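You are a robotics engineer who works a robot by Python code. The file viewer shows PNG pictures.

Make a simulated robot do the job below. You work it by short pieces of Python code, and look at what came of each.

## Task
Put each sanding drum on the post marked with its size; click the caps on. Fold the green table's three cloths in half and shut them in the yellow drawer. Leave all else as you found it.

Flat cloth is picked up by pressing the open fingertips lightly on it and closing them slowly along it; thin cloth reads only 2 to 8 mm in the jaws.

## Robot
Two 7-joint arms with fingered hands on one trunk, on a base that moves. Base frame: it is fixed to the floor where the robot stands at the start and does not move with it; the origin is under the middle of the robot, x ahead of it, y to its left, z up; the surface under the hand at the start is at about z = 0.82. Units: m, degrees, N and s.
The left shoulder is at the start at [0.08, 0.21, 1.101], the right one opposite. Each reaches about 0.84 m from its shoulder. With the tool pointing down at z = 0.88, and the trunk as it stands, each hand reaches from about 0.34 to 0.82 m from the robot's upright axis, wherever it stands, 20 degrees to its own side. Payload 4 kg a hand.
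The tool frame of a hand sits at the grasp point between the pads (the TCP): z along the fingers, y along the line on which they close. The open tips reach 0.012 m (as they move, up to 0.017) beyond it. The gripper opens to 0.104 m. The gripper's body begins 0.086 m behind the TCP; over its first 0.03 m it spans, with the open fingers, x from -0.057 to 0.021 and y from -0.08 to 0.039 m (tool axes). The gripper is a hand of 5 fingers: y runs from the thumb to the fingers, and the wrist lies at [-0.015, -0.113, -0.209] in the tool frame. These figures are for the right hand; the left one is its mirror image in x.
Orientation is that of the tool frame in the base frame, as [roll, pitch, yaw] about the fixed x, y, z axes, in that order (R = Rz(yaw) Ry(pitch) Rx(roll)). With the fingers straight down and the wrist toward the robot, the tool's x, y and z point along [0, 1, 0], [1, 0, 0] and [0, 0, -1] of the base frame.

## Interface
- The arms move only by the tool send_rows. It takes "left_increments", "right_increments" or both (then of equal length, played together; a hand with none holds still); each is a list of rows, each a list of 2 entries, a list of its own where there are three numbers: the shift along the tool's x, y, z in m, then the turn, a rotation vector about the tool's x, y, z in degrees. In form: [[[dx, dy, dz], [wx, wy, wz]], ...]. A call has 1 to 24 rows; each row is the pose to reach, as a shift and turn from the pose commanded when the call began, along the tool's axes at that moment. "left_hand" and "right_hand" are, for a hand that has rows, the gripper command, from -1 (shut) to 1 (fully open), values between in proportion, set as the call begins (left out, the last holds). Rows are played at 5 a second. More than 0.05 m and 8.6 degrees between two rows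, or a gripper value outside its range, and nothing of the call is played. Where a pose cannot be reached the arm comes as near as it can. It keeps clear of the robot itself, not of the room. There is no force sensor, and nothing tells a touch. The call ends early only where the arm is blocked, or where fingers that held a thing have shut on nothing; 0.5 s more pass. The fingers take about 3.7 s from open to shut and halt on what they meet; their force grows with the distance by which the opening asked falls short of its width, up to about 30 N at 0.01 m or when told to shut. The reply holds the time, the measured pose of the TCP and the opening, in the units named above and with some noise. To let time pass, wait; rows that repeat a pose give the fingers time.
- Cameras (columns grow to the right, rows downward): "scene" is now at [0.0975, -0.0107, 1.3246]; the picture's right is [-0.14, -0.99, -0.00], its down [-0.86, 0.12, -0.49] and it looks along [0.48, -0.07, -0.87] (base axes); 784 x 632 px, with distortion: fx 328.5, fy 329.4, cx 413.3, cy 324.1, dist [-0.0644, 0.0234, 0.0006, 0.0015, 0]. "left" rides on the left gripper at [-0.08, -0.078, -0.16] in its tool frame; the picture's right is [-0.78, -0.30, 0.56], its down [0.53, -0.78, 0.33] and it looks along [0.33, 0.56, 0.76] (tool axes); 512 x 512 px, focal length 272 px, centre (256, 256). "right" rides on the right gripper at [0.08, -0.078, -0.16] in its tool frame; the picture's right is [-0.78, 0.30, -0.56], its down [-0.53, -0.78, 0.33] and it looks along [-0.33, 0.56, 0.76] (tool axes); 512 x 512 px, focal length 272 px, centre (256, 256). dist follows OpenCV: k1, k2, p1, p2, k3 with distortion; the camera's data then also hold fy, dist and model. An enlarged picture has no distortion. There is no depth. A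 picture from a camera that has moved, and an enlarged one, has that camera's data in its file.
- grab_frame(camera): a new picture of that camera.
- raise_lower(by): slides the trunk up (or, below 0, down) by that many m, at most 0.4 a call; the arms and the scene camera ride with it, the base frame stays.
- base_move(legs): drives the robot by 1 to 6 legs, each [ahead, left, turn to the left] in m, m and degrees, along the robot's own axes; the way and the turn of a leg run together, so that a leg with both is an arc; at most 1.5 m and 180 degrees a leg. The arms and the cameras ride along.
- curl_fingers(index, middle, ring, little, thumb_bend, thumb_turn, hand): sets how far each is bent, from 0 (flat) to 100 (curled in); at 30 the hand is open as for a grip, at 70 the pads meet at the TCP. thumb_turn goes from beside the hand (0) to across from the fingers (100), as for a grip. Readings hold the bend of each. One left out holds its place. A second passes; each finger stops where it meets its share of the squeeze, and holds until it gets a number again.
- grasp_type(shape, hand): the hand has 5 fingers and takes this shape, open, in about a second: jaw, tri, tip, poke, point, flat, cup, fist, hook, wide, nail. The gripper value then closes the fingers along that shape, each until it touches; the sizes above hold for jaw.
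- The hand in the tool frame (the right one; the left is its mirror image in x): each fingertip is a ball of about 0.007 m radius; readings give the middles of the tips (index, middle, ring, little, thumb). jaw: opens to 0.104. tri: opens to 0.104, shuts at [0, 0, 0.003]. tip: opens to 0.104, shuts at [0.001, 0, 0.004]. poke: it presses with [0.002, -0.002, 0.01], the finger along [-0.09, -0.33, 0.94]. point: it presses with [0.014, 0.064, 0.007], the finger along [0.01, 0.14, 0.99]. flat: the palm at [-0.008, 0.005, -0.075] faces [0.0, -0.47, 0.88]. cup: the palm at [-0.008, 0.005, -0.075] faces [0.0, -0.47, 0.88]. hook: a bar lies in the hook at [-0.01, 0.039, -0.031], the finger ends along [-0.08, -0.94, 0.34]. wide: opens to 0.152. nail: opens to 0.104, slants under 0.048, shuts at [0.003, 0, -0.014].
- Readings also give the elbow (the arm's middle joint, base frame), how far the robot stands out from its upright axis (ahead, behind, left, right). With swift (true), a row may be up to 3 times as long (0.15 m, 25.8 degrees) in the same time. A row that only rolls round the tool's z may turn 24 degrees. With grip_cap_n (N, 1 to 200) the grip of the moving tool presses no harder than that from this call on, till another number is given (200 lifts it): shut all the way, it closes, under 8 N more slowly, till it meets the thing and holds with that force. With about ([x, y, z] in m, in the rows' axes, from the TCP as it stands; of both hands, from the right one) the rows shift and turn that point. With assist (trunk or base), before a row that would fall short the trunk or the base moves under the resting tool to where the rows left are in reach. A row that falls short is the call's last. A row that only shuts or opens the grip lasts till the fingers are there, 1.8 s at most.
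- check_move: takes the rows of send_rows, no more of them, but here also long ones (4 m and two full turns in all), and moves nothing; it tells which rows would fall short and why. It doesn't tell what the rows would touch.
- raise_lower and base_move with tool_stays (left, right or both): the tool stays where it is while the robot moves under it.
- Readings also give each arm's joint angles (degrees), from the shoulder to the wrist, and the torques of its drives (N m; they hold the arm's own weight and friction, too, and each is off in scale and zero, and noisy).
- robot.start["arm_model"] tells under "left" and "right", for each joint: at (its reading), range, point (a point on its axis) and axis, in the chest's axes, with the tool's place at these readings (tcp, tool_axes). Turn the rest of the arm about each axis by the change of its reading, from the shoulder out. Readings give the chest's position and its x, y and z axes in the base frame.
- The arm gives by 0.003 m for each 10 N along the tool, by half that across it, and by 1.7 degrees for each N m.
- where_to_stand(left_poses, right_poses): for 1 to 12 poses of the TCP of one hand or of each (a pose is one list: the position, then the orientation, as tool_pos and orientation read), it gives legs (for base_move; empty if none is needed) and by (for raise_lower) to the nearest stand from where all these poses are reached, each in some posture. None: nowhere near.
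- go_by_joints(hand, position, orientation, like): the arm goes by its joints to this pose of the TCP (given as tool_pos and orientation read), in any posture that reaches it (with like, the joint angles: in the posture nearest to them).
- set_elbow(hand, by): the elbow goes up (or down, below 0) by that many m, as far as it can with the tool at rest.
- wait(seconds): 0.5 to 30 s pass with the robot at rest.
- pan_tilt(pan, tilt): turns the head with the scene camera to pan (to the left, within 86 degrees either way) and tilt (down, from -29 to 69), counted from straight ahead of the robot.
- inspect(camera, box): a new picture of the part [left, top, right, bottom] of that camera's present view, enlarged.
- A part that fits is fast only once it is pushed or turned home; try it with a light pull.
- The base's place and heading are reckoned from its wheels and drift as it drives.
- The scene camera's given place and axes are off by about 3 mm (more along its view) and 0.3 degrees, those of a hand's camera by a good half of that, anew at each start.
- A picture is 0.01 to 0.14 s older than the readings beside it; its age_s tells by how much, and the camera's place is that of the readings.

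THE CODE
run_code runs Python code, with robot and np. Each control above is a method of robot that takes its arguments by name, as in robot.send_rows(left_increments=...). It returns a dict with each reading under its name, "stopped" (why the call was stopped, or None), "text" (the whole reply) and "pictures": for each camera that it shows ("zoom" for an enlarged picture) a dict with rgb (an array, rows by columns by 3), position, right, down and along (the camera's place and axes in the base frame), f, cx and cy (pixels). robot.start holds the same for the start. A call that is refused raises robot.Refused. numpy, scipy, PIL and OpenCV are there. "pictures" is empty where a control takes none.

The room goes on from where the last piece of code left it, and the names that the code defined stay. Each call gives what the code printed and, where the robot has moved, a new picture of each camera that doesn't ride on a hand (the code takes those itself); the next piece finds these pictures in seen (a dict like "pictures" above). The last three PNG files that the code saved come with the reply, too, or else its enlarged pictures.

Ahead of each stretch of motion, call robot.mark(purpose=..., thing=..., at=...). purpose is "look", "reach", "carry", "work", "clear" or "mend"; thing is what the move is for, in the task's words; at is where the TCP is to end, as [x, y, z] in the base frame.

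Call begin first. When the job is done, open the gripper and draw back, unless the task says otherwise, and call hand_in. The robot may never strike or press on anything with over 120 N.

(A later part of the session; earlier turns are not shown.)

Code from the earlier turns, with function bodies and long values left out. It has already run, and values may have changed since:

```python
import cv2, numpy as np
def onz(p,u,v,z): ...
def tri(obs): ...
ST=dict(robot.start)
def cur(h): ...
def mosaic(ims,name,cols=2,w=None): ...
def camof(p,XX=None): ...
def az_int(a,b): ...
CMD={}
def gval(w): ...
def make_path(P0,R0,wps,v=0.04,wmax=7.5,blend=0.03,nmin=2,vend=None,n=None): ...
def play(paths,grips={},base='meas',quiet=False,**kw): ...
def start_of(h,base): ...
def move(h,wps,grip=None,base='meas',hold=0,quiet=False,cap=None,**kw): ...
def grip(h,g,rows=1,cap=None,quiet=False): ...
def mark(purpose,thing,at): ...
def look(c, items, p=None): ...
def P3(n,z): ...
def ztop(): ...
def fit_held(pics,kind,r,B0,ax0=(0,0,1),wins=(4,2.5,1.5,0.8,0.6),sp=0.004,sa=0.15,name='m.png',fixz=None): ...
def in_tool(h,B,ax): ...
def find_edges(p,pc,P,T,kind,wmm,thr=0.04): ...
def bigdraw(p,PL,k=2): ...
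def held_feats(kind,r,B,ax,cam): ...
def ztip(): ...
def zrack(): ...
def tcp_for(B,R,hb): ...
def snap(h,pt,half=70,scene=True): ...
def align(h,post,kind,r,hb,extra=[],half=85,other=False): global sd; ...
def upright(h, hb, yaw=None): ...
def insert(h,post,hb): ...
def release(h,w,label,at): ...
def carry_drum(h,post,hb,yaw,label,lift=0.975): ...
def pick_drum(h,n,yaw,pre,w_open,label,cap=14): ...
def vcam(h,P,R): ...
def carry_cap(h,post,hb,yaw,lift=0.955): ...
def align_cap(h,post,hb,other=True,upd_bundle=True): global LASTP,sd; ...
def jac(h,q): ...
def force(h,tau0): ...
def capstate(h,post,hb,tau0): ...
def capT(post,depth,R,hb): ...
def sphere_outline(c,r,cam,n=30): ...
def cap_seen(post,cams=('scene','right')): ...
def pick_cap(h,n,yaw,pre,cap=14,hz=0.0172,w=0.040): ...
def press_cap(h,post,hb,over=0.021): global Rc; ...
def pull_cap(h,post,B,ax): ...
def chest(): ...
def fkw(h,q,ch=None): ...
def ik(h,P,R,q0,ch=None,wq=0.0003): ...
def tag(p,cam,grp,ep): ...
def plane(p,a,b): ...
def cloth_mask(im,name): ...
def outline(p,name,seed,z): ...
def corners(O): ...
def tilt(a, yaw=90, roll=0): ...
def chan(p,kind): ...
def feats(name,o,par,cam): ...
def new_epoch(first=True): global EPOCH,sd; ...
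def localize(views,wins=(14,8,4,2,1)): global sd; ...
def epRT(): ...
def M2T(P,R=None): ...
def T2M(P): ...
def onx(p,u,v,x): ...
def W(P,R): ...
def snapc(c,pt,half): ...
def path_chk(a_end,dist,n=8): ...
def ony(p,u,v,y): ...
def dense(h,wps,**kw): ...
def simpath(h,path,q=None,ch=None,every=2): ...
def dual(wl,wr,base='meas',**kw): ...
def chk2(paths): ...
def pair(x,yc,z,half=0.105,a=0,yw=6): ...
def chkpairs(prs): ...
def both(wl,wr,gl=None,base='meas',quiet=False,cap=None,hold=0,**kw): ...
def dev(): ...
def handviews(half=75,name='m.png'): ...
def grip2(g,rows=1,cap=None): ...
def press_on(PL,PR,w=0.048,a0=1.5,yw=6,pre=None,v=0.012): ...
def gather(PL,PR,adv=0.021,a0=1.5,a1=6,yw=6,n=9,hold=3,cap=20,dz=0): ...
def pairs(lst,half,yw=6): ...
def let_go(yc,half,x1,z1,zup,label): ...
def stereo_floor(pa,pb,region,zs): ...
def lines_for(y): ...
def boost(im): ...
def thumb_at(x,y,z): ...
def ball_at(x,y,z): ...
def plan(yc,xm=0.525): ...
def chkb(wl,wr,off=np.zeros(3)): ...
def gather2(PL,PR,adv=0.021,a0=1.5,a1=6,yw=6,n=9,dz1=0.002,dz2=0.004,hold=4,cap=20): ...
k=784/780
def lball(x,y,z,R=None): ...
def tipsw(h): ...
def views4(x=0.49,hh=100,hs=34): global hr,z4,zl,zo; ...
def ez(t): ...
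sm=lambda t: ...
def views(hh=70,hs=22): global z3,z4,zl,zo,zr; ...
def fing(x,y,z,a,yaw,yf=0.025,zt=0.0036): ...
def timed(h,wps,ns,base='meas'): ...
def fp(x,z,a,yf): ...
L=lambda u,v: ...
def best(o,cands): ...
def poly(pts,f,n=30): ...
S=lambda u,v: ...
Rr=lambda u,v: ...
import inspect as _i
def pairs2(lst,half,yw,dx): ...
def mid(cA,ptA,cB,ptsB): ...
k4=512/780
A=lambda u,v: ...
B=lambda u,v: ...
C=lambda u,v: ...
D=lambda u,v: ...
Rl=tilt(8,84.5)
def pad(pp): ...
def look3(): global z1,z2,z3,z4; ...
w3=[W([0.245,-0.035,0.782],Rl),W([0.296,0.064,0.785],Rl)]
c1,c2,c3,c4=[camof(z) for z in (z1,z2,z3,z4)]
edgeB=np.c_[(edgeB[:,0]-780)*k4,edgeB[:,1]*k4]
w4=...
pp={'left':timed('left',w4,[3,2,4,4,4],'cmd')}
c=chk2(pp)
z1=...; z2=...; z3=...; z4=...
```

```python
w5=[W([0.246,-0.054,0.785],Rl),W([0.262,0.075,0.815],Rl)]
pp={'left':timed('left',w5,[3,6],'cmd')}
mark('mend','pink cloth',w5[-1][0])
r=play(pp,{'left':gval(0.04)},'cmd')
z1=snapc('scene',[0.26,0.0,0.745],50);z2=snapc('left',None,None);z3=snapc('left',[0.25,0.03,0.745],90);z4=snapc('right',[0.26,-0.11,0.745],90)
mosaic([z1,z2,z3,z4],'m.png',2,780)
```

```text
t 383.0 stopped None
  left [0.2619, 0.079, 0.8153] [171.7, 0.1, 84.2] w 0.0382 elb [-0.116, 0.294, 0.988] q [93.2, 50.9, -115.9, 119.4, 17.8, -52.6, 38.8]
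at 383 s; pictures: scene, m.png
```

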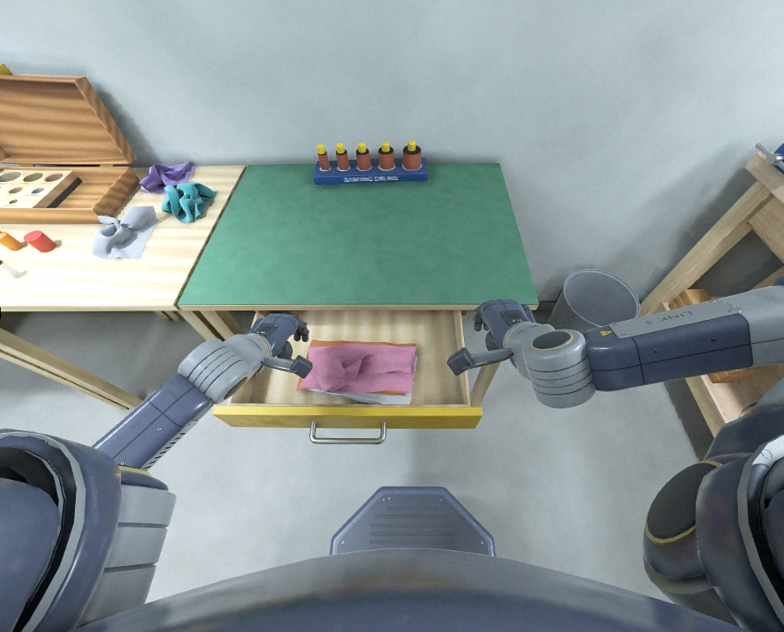

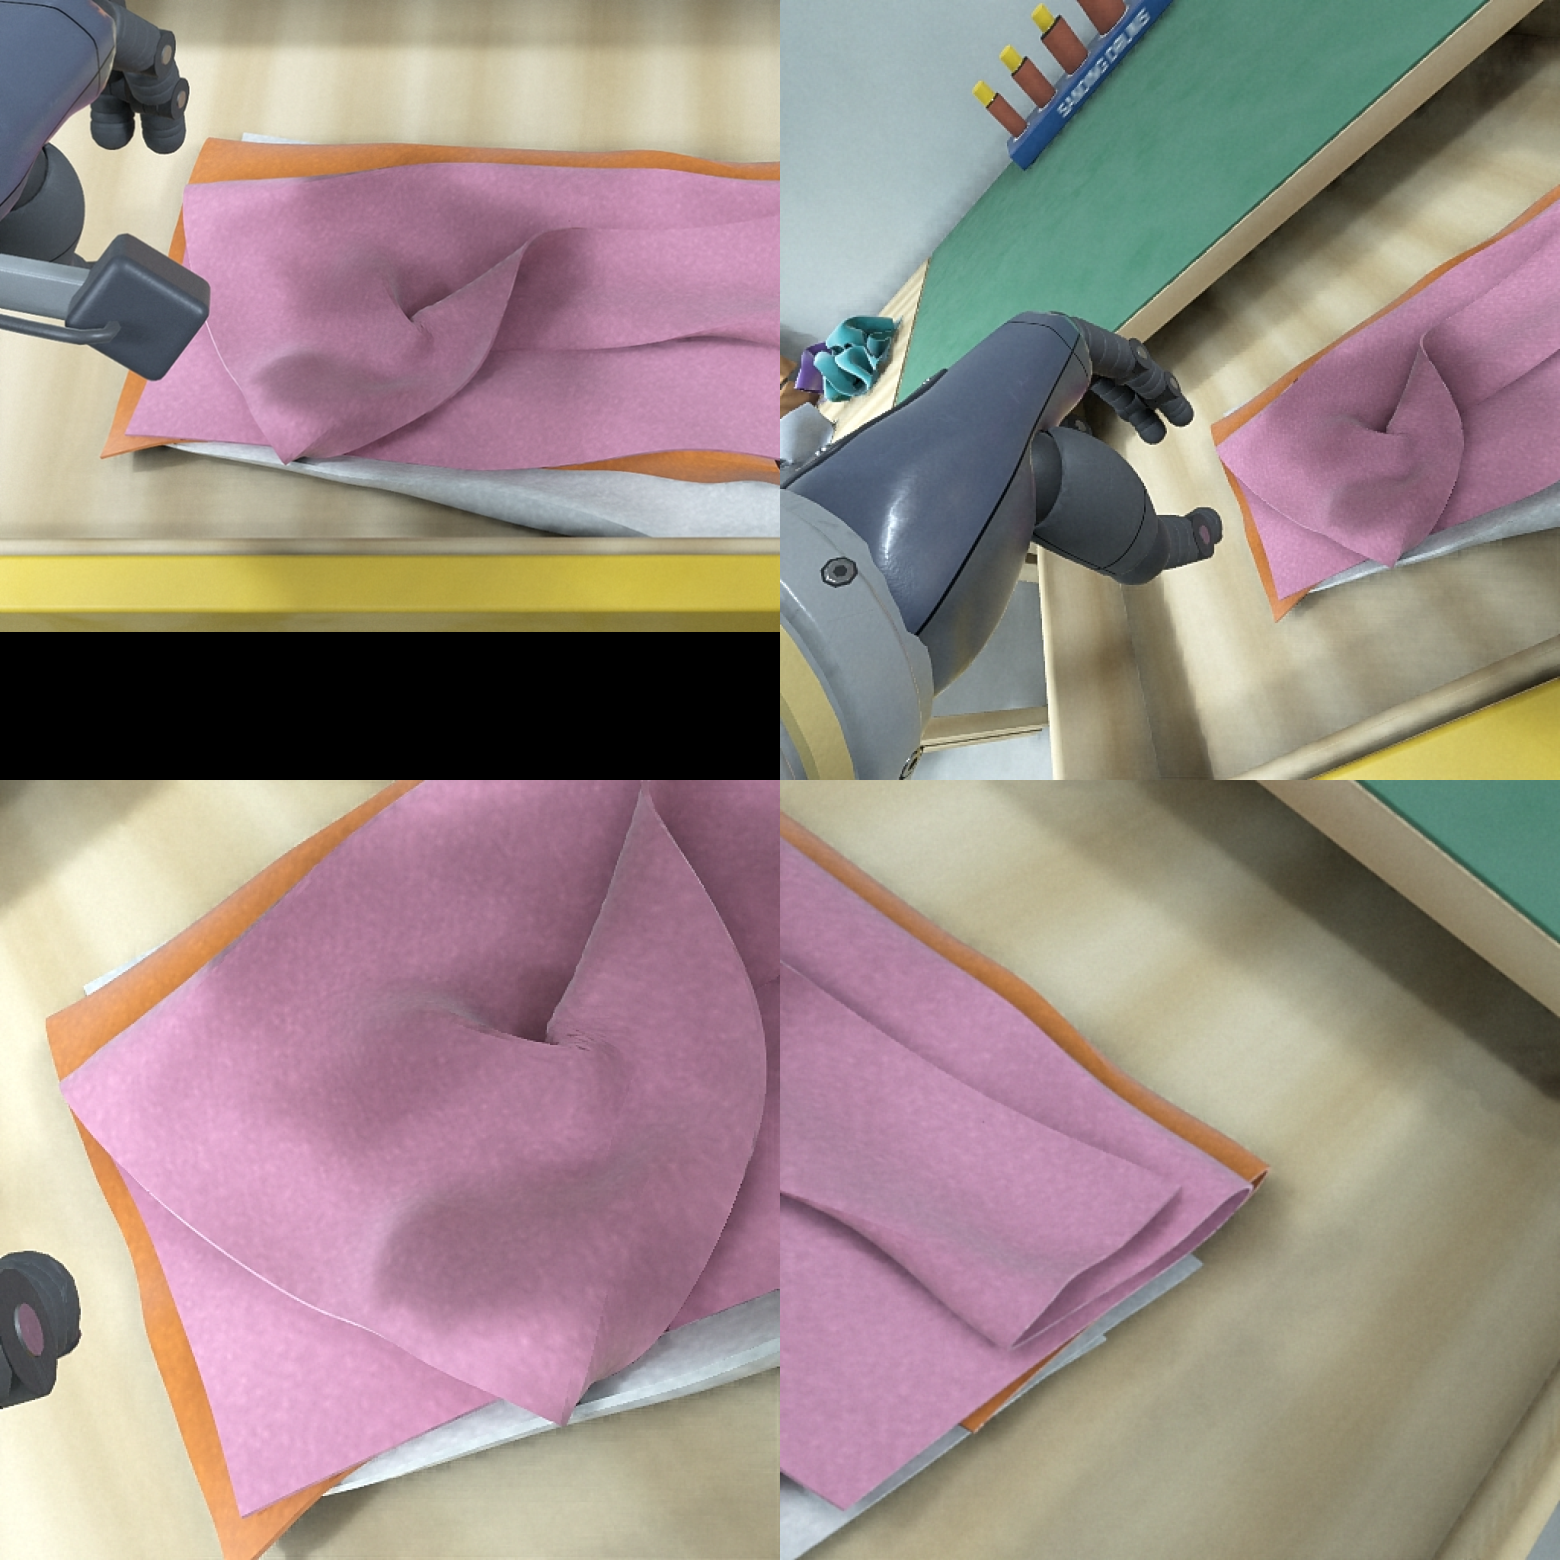

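```python
c1,c2,c3,c4=[camof(z) for z in (z1,z2,z3,z4)]
def cv(pts,ox=0,oy=780):
    a=np.array(pts,float);return np.c_[(a[:,0]-ox)*k4,(a[:,1]-oy)*k4]
e3=cv([(567,1425),(600,1378),(660,1340),(720,1240),(755,1150),(767,1060),(750,970),(700,880),(648,795)])
print('corner',tri([A(288,464),C(567,1425)]),'dimple',tri([A(413,319),C(550,1040)]))
for p in [(310,458),(350,447),(420,413),(470,380),(493,345),(510,300),(520,265)]:
    print(p,mid(c1,(p[0]*k,p[1]*k),c3,e3))
e2=cv([(1463,430),(1450,385),(1425,345),(1424,335),(1440,318),(1490,280),(1558,225)],780,0)
for p in [(510,300),(525,250),(550,232),(600,228)]:
    print(p,mid(c1,(p[0]*k,p[1]*k),c2,e2))
s3=cv([(60,1090),(130,1172),(200,1235),(280,1290),(370,1330),(460,1375),(567,1425)])
for p in [(208,322),(228,360),(250,400),(270,435)]:
    print('side',p,mid(c1,(p[0]*k,p[1]*k),c3,s3))
print('hump', tri([A(253,380),C(378,1270)]),tri([A(300,352),C(450,1185)]))
```

```text
corner (array([0.2013, 0.0304, 0.7366]), [3.356305125528396e-05, 3.3563051255230336e-05]) dimple (array([ 0.2558, -0.0065,  0.7382]), [0.0001793974280239911, 0.0001793974280239439])
(310, 458) (array([0.2047, 0.0241, 0.7334]), 1.836082864820994e-05)
(350, 447) (array([0.2054, 0.0086, 0.7418]), 3.3435382024548335e-05)
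(420, 413) (array([ 0.2181, -0.0138,  0.7411]), 9.082170264253285e-05)
(470, 380) (array([ 0.2324, -0.0292,  0.7374]), 7.462102973126922e-05)
(493, 345) (array([ 0.244 , -0.0368,  0.7416]), 0.0001337737866907535)
(510, 300) (array([ 0.2599, -0.0418,  0.7447]), 0.00011254861568534344)
(520, 265) (array([ 0.2722, -0.0448,  0.7485]), 0.00011297832151184917)
(510, 300) (array([ 0.2579, -0.0426,  0.749 ]), 2.4647216704760856e-05)
(525, 250) (array([ 0.2759, -0.0468,  0.7526]), 4.0684691203213784e-05)
(550, 232) (array([ 0.2627, -0.0612,  0.7908]), 7.967935741559322e-06)
(600, 228) (array([ 0.271 , -0.0765,  0.7783]), 1.5422579563215297e-06)
side (208, 322) (array([0.2501, 0.0638, 0.747 ]), 7.198317754485491e-06)
side (228, 360) (array([0.2485, 0.0636, 0.7185]), 2.5493609226012006e-05)
side (250, 400) (array([0.2226, 0.0457, 0.742 ]), 1.4098165059775245e-05)
side (270, 435) (array([0.2094, 0.0366, 0.7426]), 2.153925497310174e-06)
hump (array([0.2299, 0.0424, 0.7491]), [0.003157971147857857, 0.0031579711478579436]) (array([0.2271, 0.0212, 0.775 ]), [0.0015810796824169504, 0.0015810796824169255])
at 383 s; pictures: none, as the robot has not moved
```

```python
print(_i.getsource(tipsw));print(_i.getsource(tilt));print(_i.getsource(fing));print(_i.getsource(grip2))
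P,R=cur('left');print(np.round((tipsw('left')-T2M(P))@R,4))
P,R=cur('right');print(np.round((tipsw('right')-T2M(P))@R,4))
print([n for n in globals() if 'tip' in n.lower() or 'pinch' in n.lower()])
print(ST.keys() if isinstance(ST,dict) else ST)
```

```text
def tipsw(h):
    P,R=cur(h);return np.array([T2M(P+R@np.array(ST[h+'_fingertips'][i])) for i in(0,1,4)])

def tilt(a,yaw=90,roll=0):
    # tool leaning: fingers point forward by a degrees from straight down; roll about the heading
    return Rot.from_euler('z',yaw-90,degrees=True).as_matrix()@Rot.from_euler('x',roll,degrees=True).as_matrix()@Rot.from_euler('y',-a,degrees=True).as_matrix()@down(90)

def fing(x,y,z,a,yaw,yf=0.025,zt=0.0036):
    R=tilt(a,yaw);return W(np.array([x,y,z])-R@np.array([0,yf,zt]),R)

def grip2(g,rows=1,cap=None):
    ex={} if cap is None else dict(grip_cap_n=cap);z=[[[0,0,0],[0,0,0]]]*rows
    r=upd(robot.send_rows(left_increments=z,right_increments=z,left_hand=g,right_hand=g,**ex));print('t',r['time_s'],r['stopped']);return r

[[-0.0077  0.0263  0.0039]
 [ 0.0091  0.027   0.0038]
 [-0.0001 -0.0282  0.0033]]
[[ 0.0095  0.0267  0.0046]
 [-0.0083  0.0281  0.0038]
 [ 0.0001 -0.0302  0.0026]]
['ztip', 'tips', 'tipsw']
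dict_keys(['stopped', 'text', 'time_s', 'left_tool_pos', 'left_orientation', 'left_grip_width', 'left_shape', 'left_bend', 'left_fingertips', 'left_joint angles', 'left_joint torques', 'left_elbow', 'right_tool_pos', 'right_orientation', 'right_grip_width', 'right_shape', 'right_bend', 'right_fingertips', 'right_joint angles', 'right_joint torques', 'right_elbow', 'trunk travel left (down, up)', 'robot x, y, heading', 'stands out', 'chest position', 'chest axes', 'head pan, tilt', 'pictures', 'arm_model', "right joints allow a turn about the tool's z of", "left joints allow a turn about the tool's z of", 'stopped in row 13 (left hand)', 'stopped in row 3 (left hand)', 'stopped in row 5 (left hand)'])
at 383 s; pictures: none, as the robot has not moved
```

```python
print('BL',tri([A(125,433),C(241,1517)]))
Rp=tilt(1,40)
w6=[W([0.232,0.044,0.778],Rp),W([0.229,0.040,0.7468],Rp)]
pp={'left':timed('left',w6,[7,4],'cmd')}
c=chk2(pp);print(c)
if c==['every row is in reach']:
    mark('mend','pink cloth',w6[-1][0])
    r=play(pp,{},'cmd')
    z1=snapc('scene',[0.23,0.04,0.745],30);z2=snapc('left',None,None);z3=snapc('left',[0.229,0.04,0.745],80)
    mosaic([z1,z2,z3],'m.png',2,780)
    print(T2M(cur('left')[0]),tipsw('left'))
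```

```text
BL (array([0.2131, 0.0888, 0.7352]), [0.000525708867596149, 0.0005257088675961533])
['every row is in reach']
t 385.6 stopped None
  left [0.229, 0.0437, 0.7467] [178.8, -0.1, 39.6] w 0.0382 elb [-0.001, 0.34, 1.113] q [70.5, 76.5, -129.9, 103.2, 71.6, -18.4, -11.2]
[0.2292 0.0409 0.7467] [[0.2401 0.0157 0.7433]
 [0.2534 0.0259 0.7435]
 [0.2111 0.0625 0.7428]]
at 386 s; pictures: scene, m.png
```

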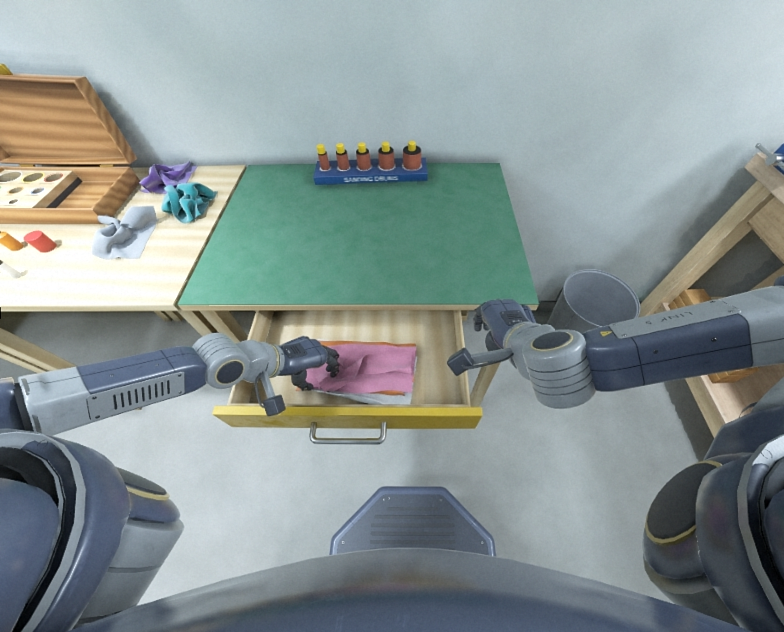

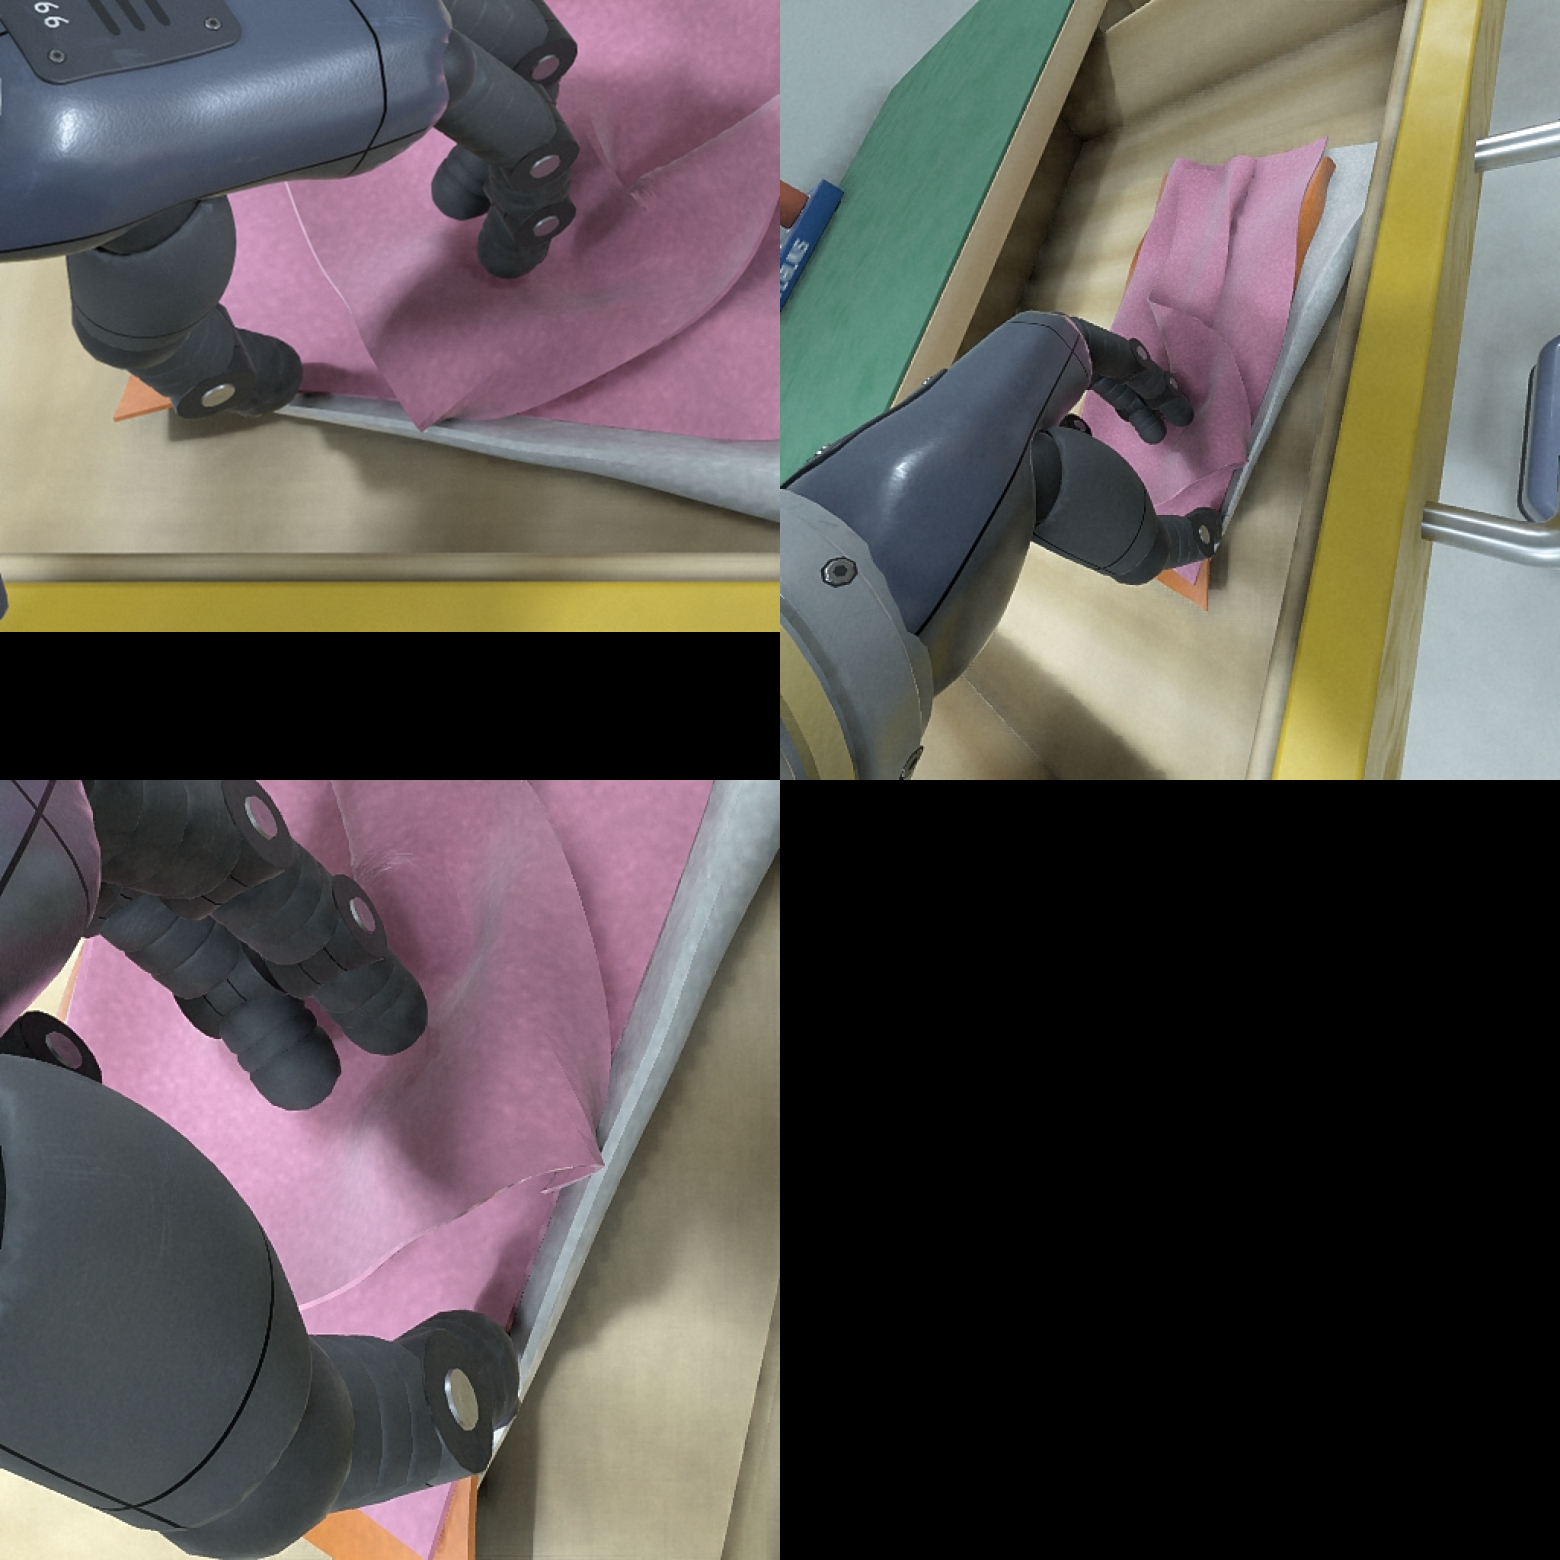

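```python
mark('mend','pink cloth',w6[-1][0])
r=play({'left':[CMD['left']]*9},{'left':-1},'cmd',grip_cap_n=16)
z1=snapc('scene',[0.23,0.04,0.745],30);z2=snapc('left',None,None);z3=snapc('left',[0.229,0.04,0.745],80)
mosaic([z1,z3],'m.png',2,780)
print(T2M(cur('left')[0]),tipsw('left'))
```

```text
t 389.7 stopped None
  left [0.2291, 0.0435, 0.7467] [178.8, -0.1, 39.5] w 0.0 elb [0.0, 0.34, 1.113] q [70.5, 76.5, -129.8, 103.2, 71.6, -18.4, -11.1]
[0.2293 0.0407 0.7467] [[0.2258 0.0355 0.7429]
 [0.2376 0.0471 0.7426]
 [0.2282 0.0437 0.7435]]
at 390 s; pictures: scene, m.png
```

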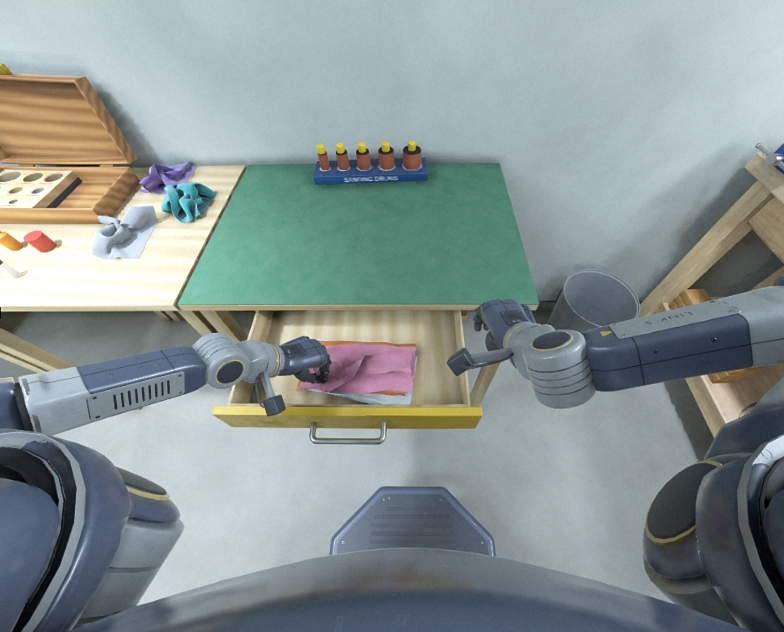

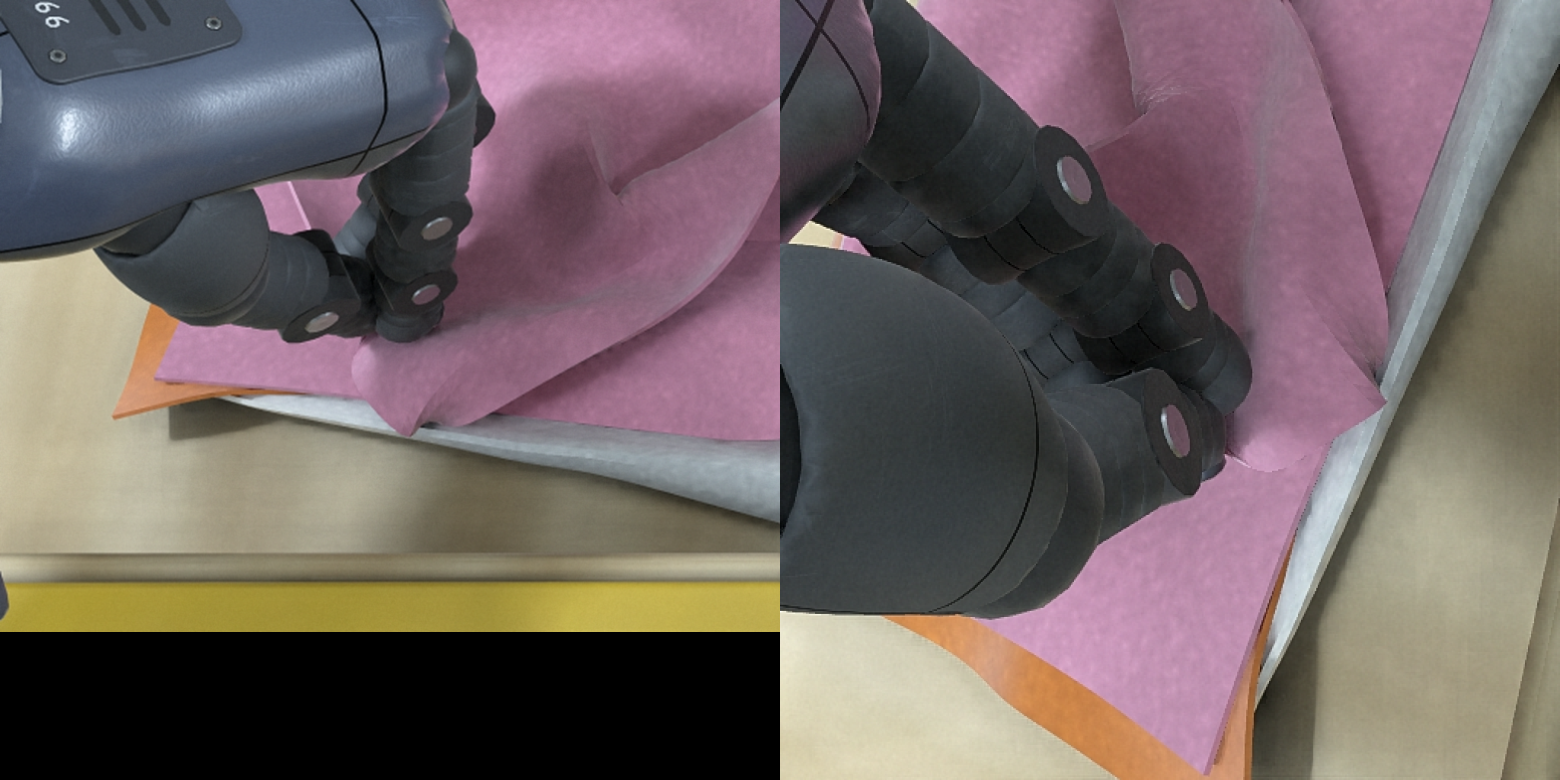

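```python
def fpose(x,y,zb,a=-8,yaw=95,yf=0.013):  # fingertips' bottom at zb
    return fing(x,y,zb+0.007,a,yaw,yf,0.004)
w7=[fpose(0.275,-0.17,0.83,0),fpose(0.289,-0.128,0.765),fpose(0.289,-0.128,0.7315)]
pp={'right':timed('right',w7,[6,4,4],'cmd')}
c=chk2(pp);print(c, chk2({'right':w7+[fpose(0.21,-0.128,0.729)]}))
if c==['every row is in reach']:
    mark('mend','pink cloth',w7[-1][0])
    r=play(pp,{'right':gval(0.012)},'cmd')
    z1=snapc('scene',[0.26,-0.036,0.745],62);z2=snapc('left',[0.26,-0.10,0.745],60);z3=snapc('right',[0.275,-0.128,0.74],80)
    mosaic([z1,z2,z3],'m.png',2,780)
    print(T2M(cur('right')[0]),T2M(CMD['right'][0]),tipsw('right'))
```

```text
['every row is in reach'] ['every row is in reach']
t 393.3 stopped None
  right [0.2759, -0.1252, 0.7449] [-172.4, -0.2, 94.5] w 0.013 elb [0.197, -0.419, 1.098] q [7.3, 74.2, -117.1, 87.4, 40.5, -63.3, 98.3]
[ 0.277  -0.1277  0.7449] [ 0.2767 -0.1291  0.7443] [[ 0.2883 -0.1183  0.7392]
 [ 0.2899 -0.1361  0.7393]
 [ 0.263  -0.1295  0.7431]]
at 393 s; pictures: scene, m.png
```

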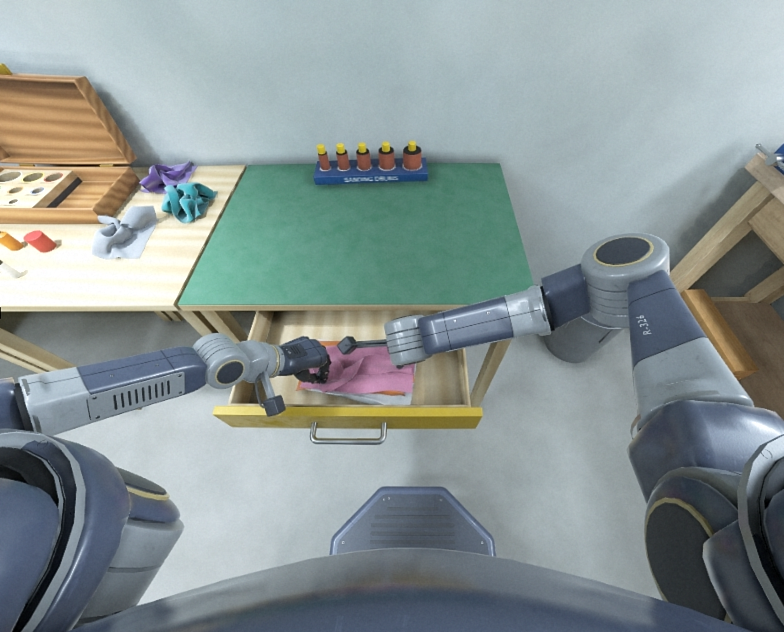

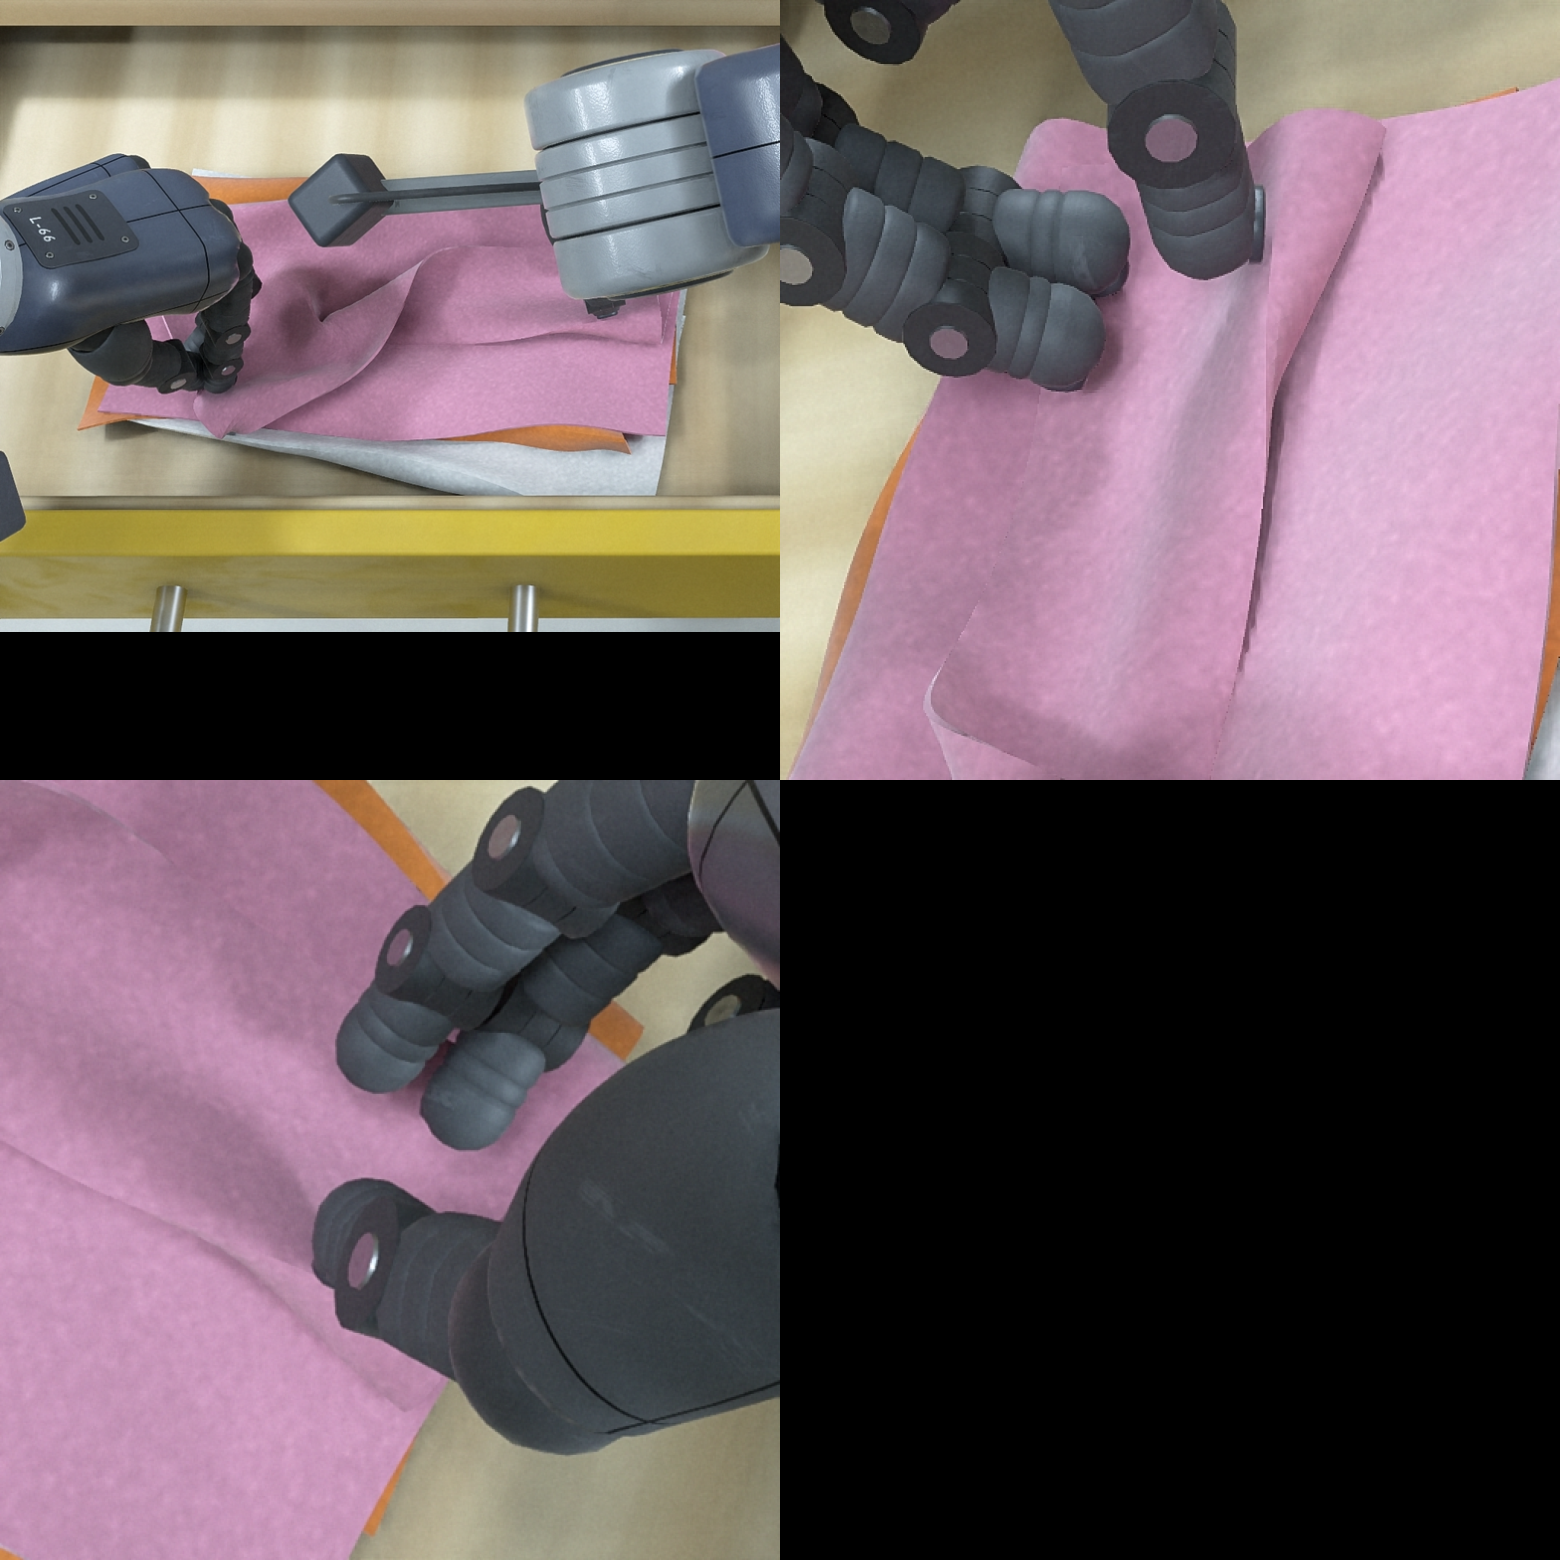

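```python
w8=[fpose(0.259,-0.128,0.730)]
pp={'right':timed('right',w8,[5],'cmd')}
mark('mend','pink cloth',w8[-1][0])
r=play(pp,{},'cmd')
z1=snapc('scene',[0.26,-0.036,0.745],62);z2=snapc('left',[0.26,-0.10,0.745],60);z3=snapc('right',[0.25,-0.128,0.74],100)
mosaic([z1,z2,z3],'m.png',2,780)
print(T2M(cur('right')[0]),T2M(CMD['right'][0]),tipsw('right'))
```

```text
t 394.6 stopped None
  right [0.246, -0.1261, 0.7428] [-172.4, -0.2, 94.5] w 0.013 elb [0.196, -0.419, 1.094] q [7.3, 73.4, -118.6, 92.4, 37.6, -66.6, 103.3]
[ 0.2471 -0.1288  0.7428] [ 0.2467 -0.1291  0.7428] [[ 0.2584 -0.1194  0.7371]
 [ 0.26   -0.1371  0.7372]
 [ 0.2331 -0.1306  0.741 ]]
at 395 s; pictures: scene, m.png
```

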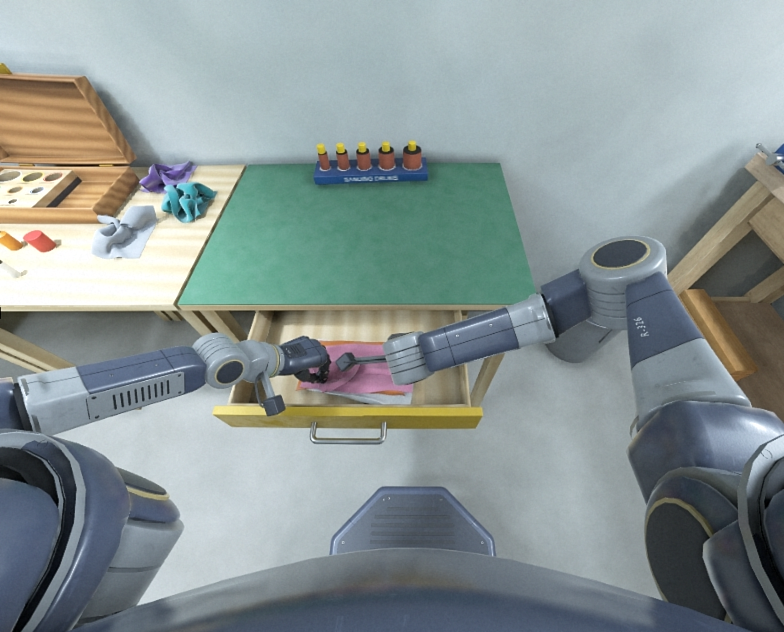

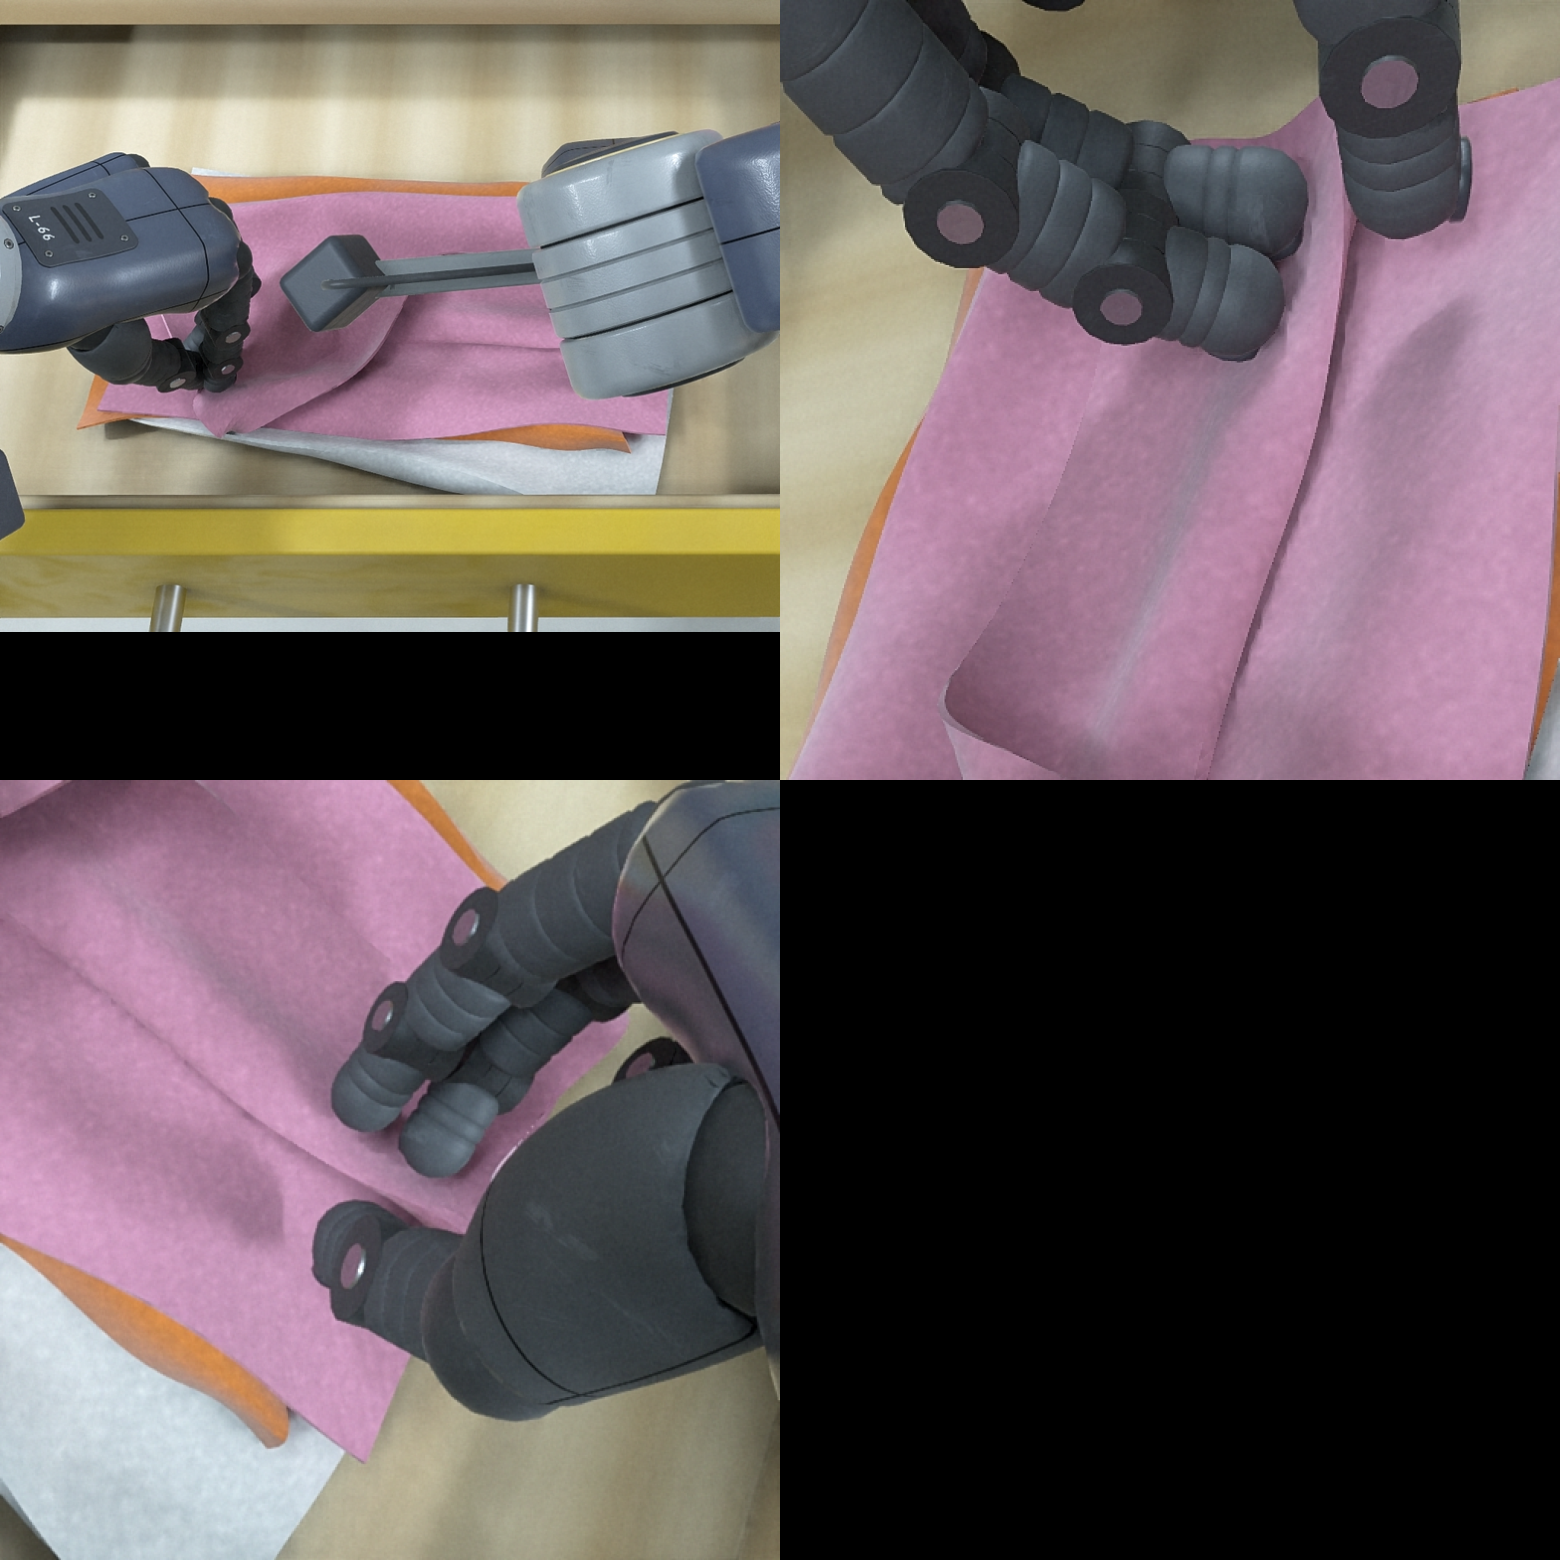

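```python
w8=[fpose(0.258,-0.128,0.7268),fpose(0.232,-0.128,0.726)]
pp={'right':timed('right',w8,[2,5],'cmd')}
mark('mend','pink cloth',w8[-1][0])
r=play(pp,{},'cmd')
z1=snapc('scene',[0.26,-0.036,0.745],62);z2=snapc('left',[0.25,-0.10,0.745],60);z3=snapc('right',[0.24,-0.11,0.74],110)
mosaic([z1,z2,z3],'m.png',2,780)
print(T2M(cur('right')[0]),T2M(CMD['right'][0]),tipsw('right'))
```

```text
t 396.4 stopped None
  right [0.2189, -0.1256, 0.739] [-172.4, -0.2, 94.5] w 0.013 elb [0.195, -0.415, 1.088] q [6.6, 72.1, -120.0, 95.9, 35.0, -69.4, 107.8]
[ 0.22   -0.1285  0.739 ] [ 0.2197 -0.1291  0.7388] [[ 0.2313 -0.1191  0.7333]
 [ 0.2329 -0.1368  0.7334]
 [ 0.206  -0.1302  0.7372]]
at 396 s; pictures: scene, m.png
```

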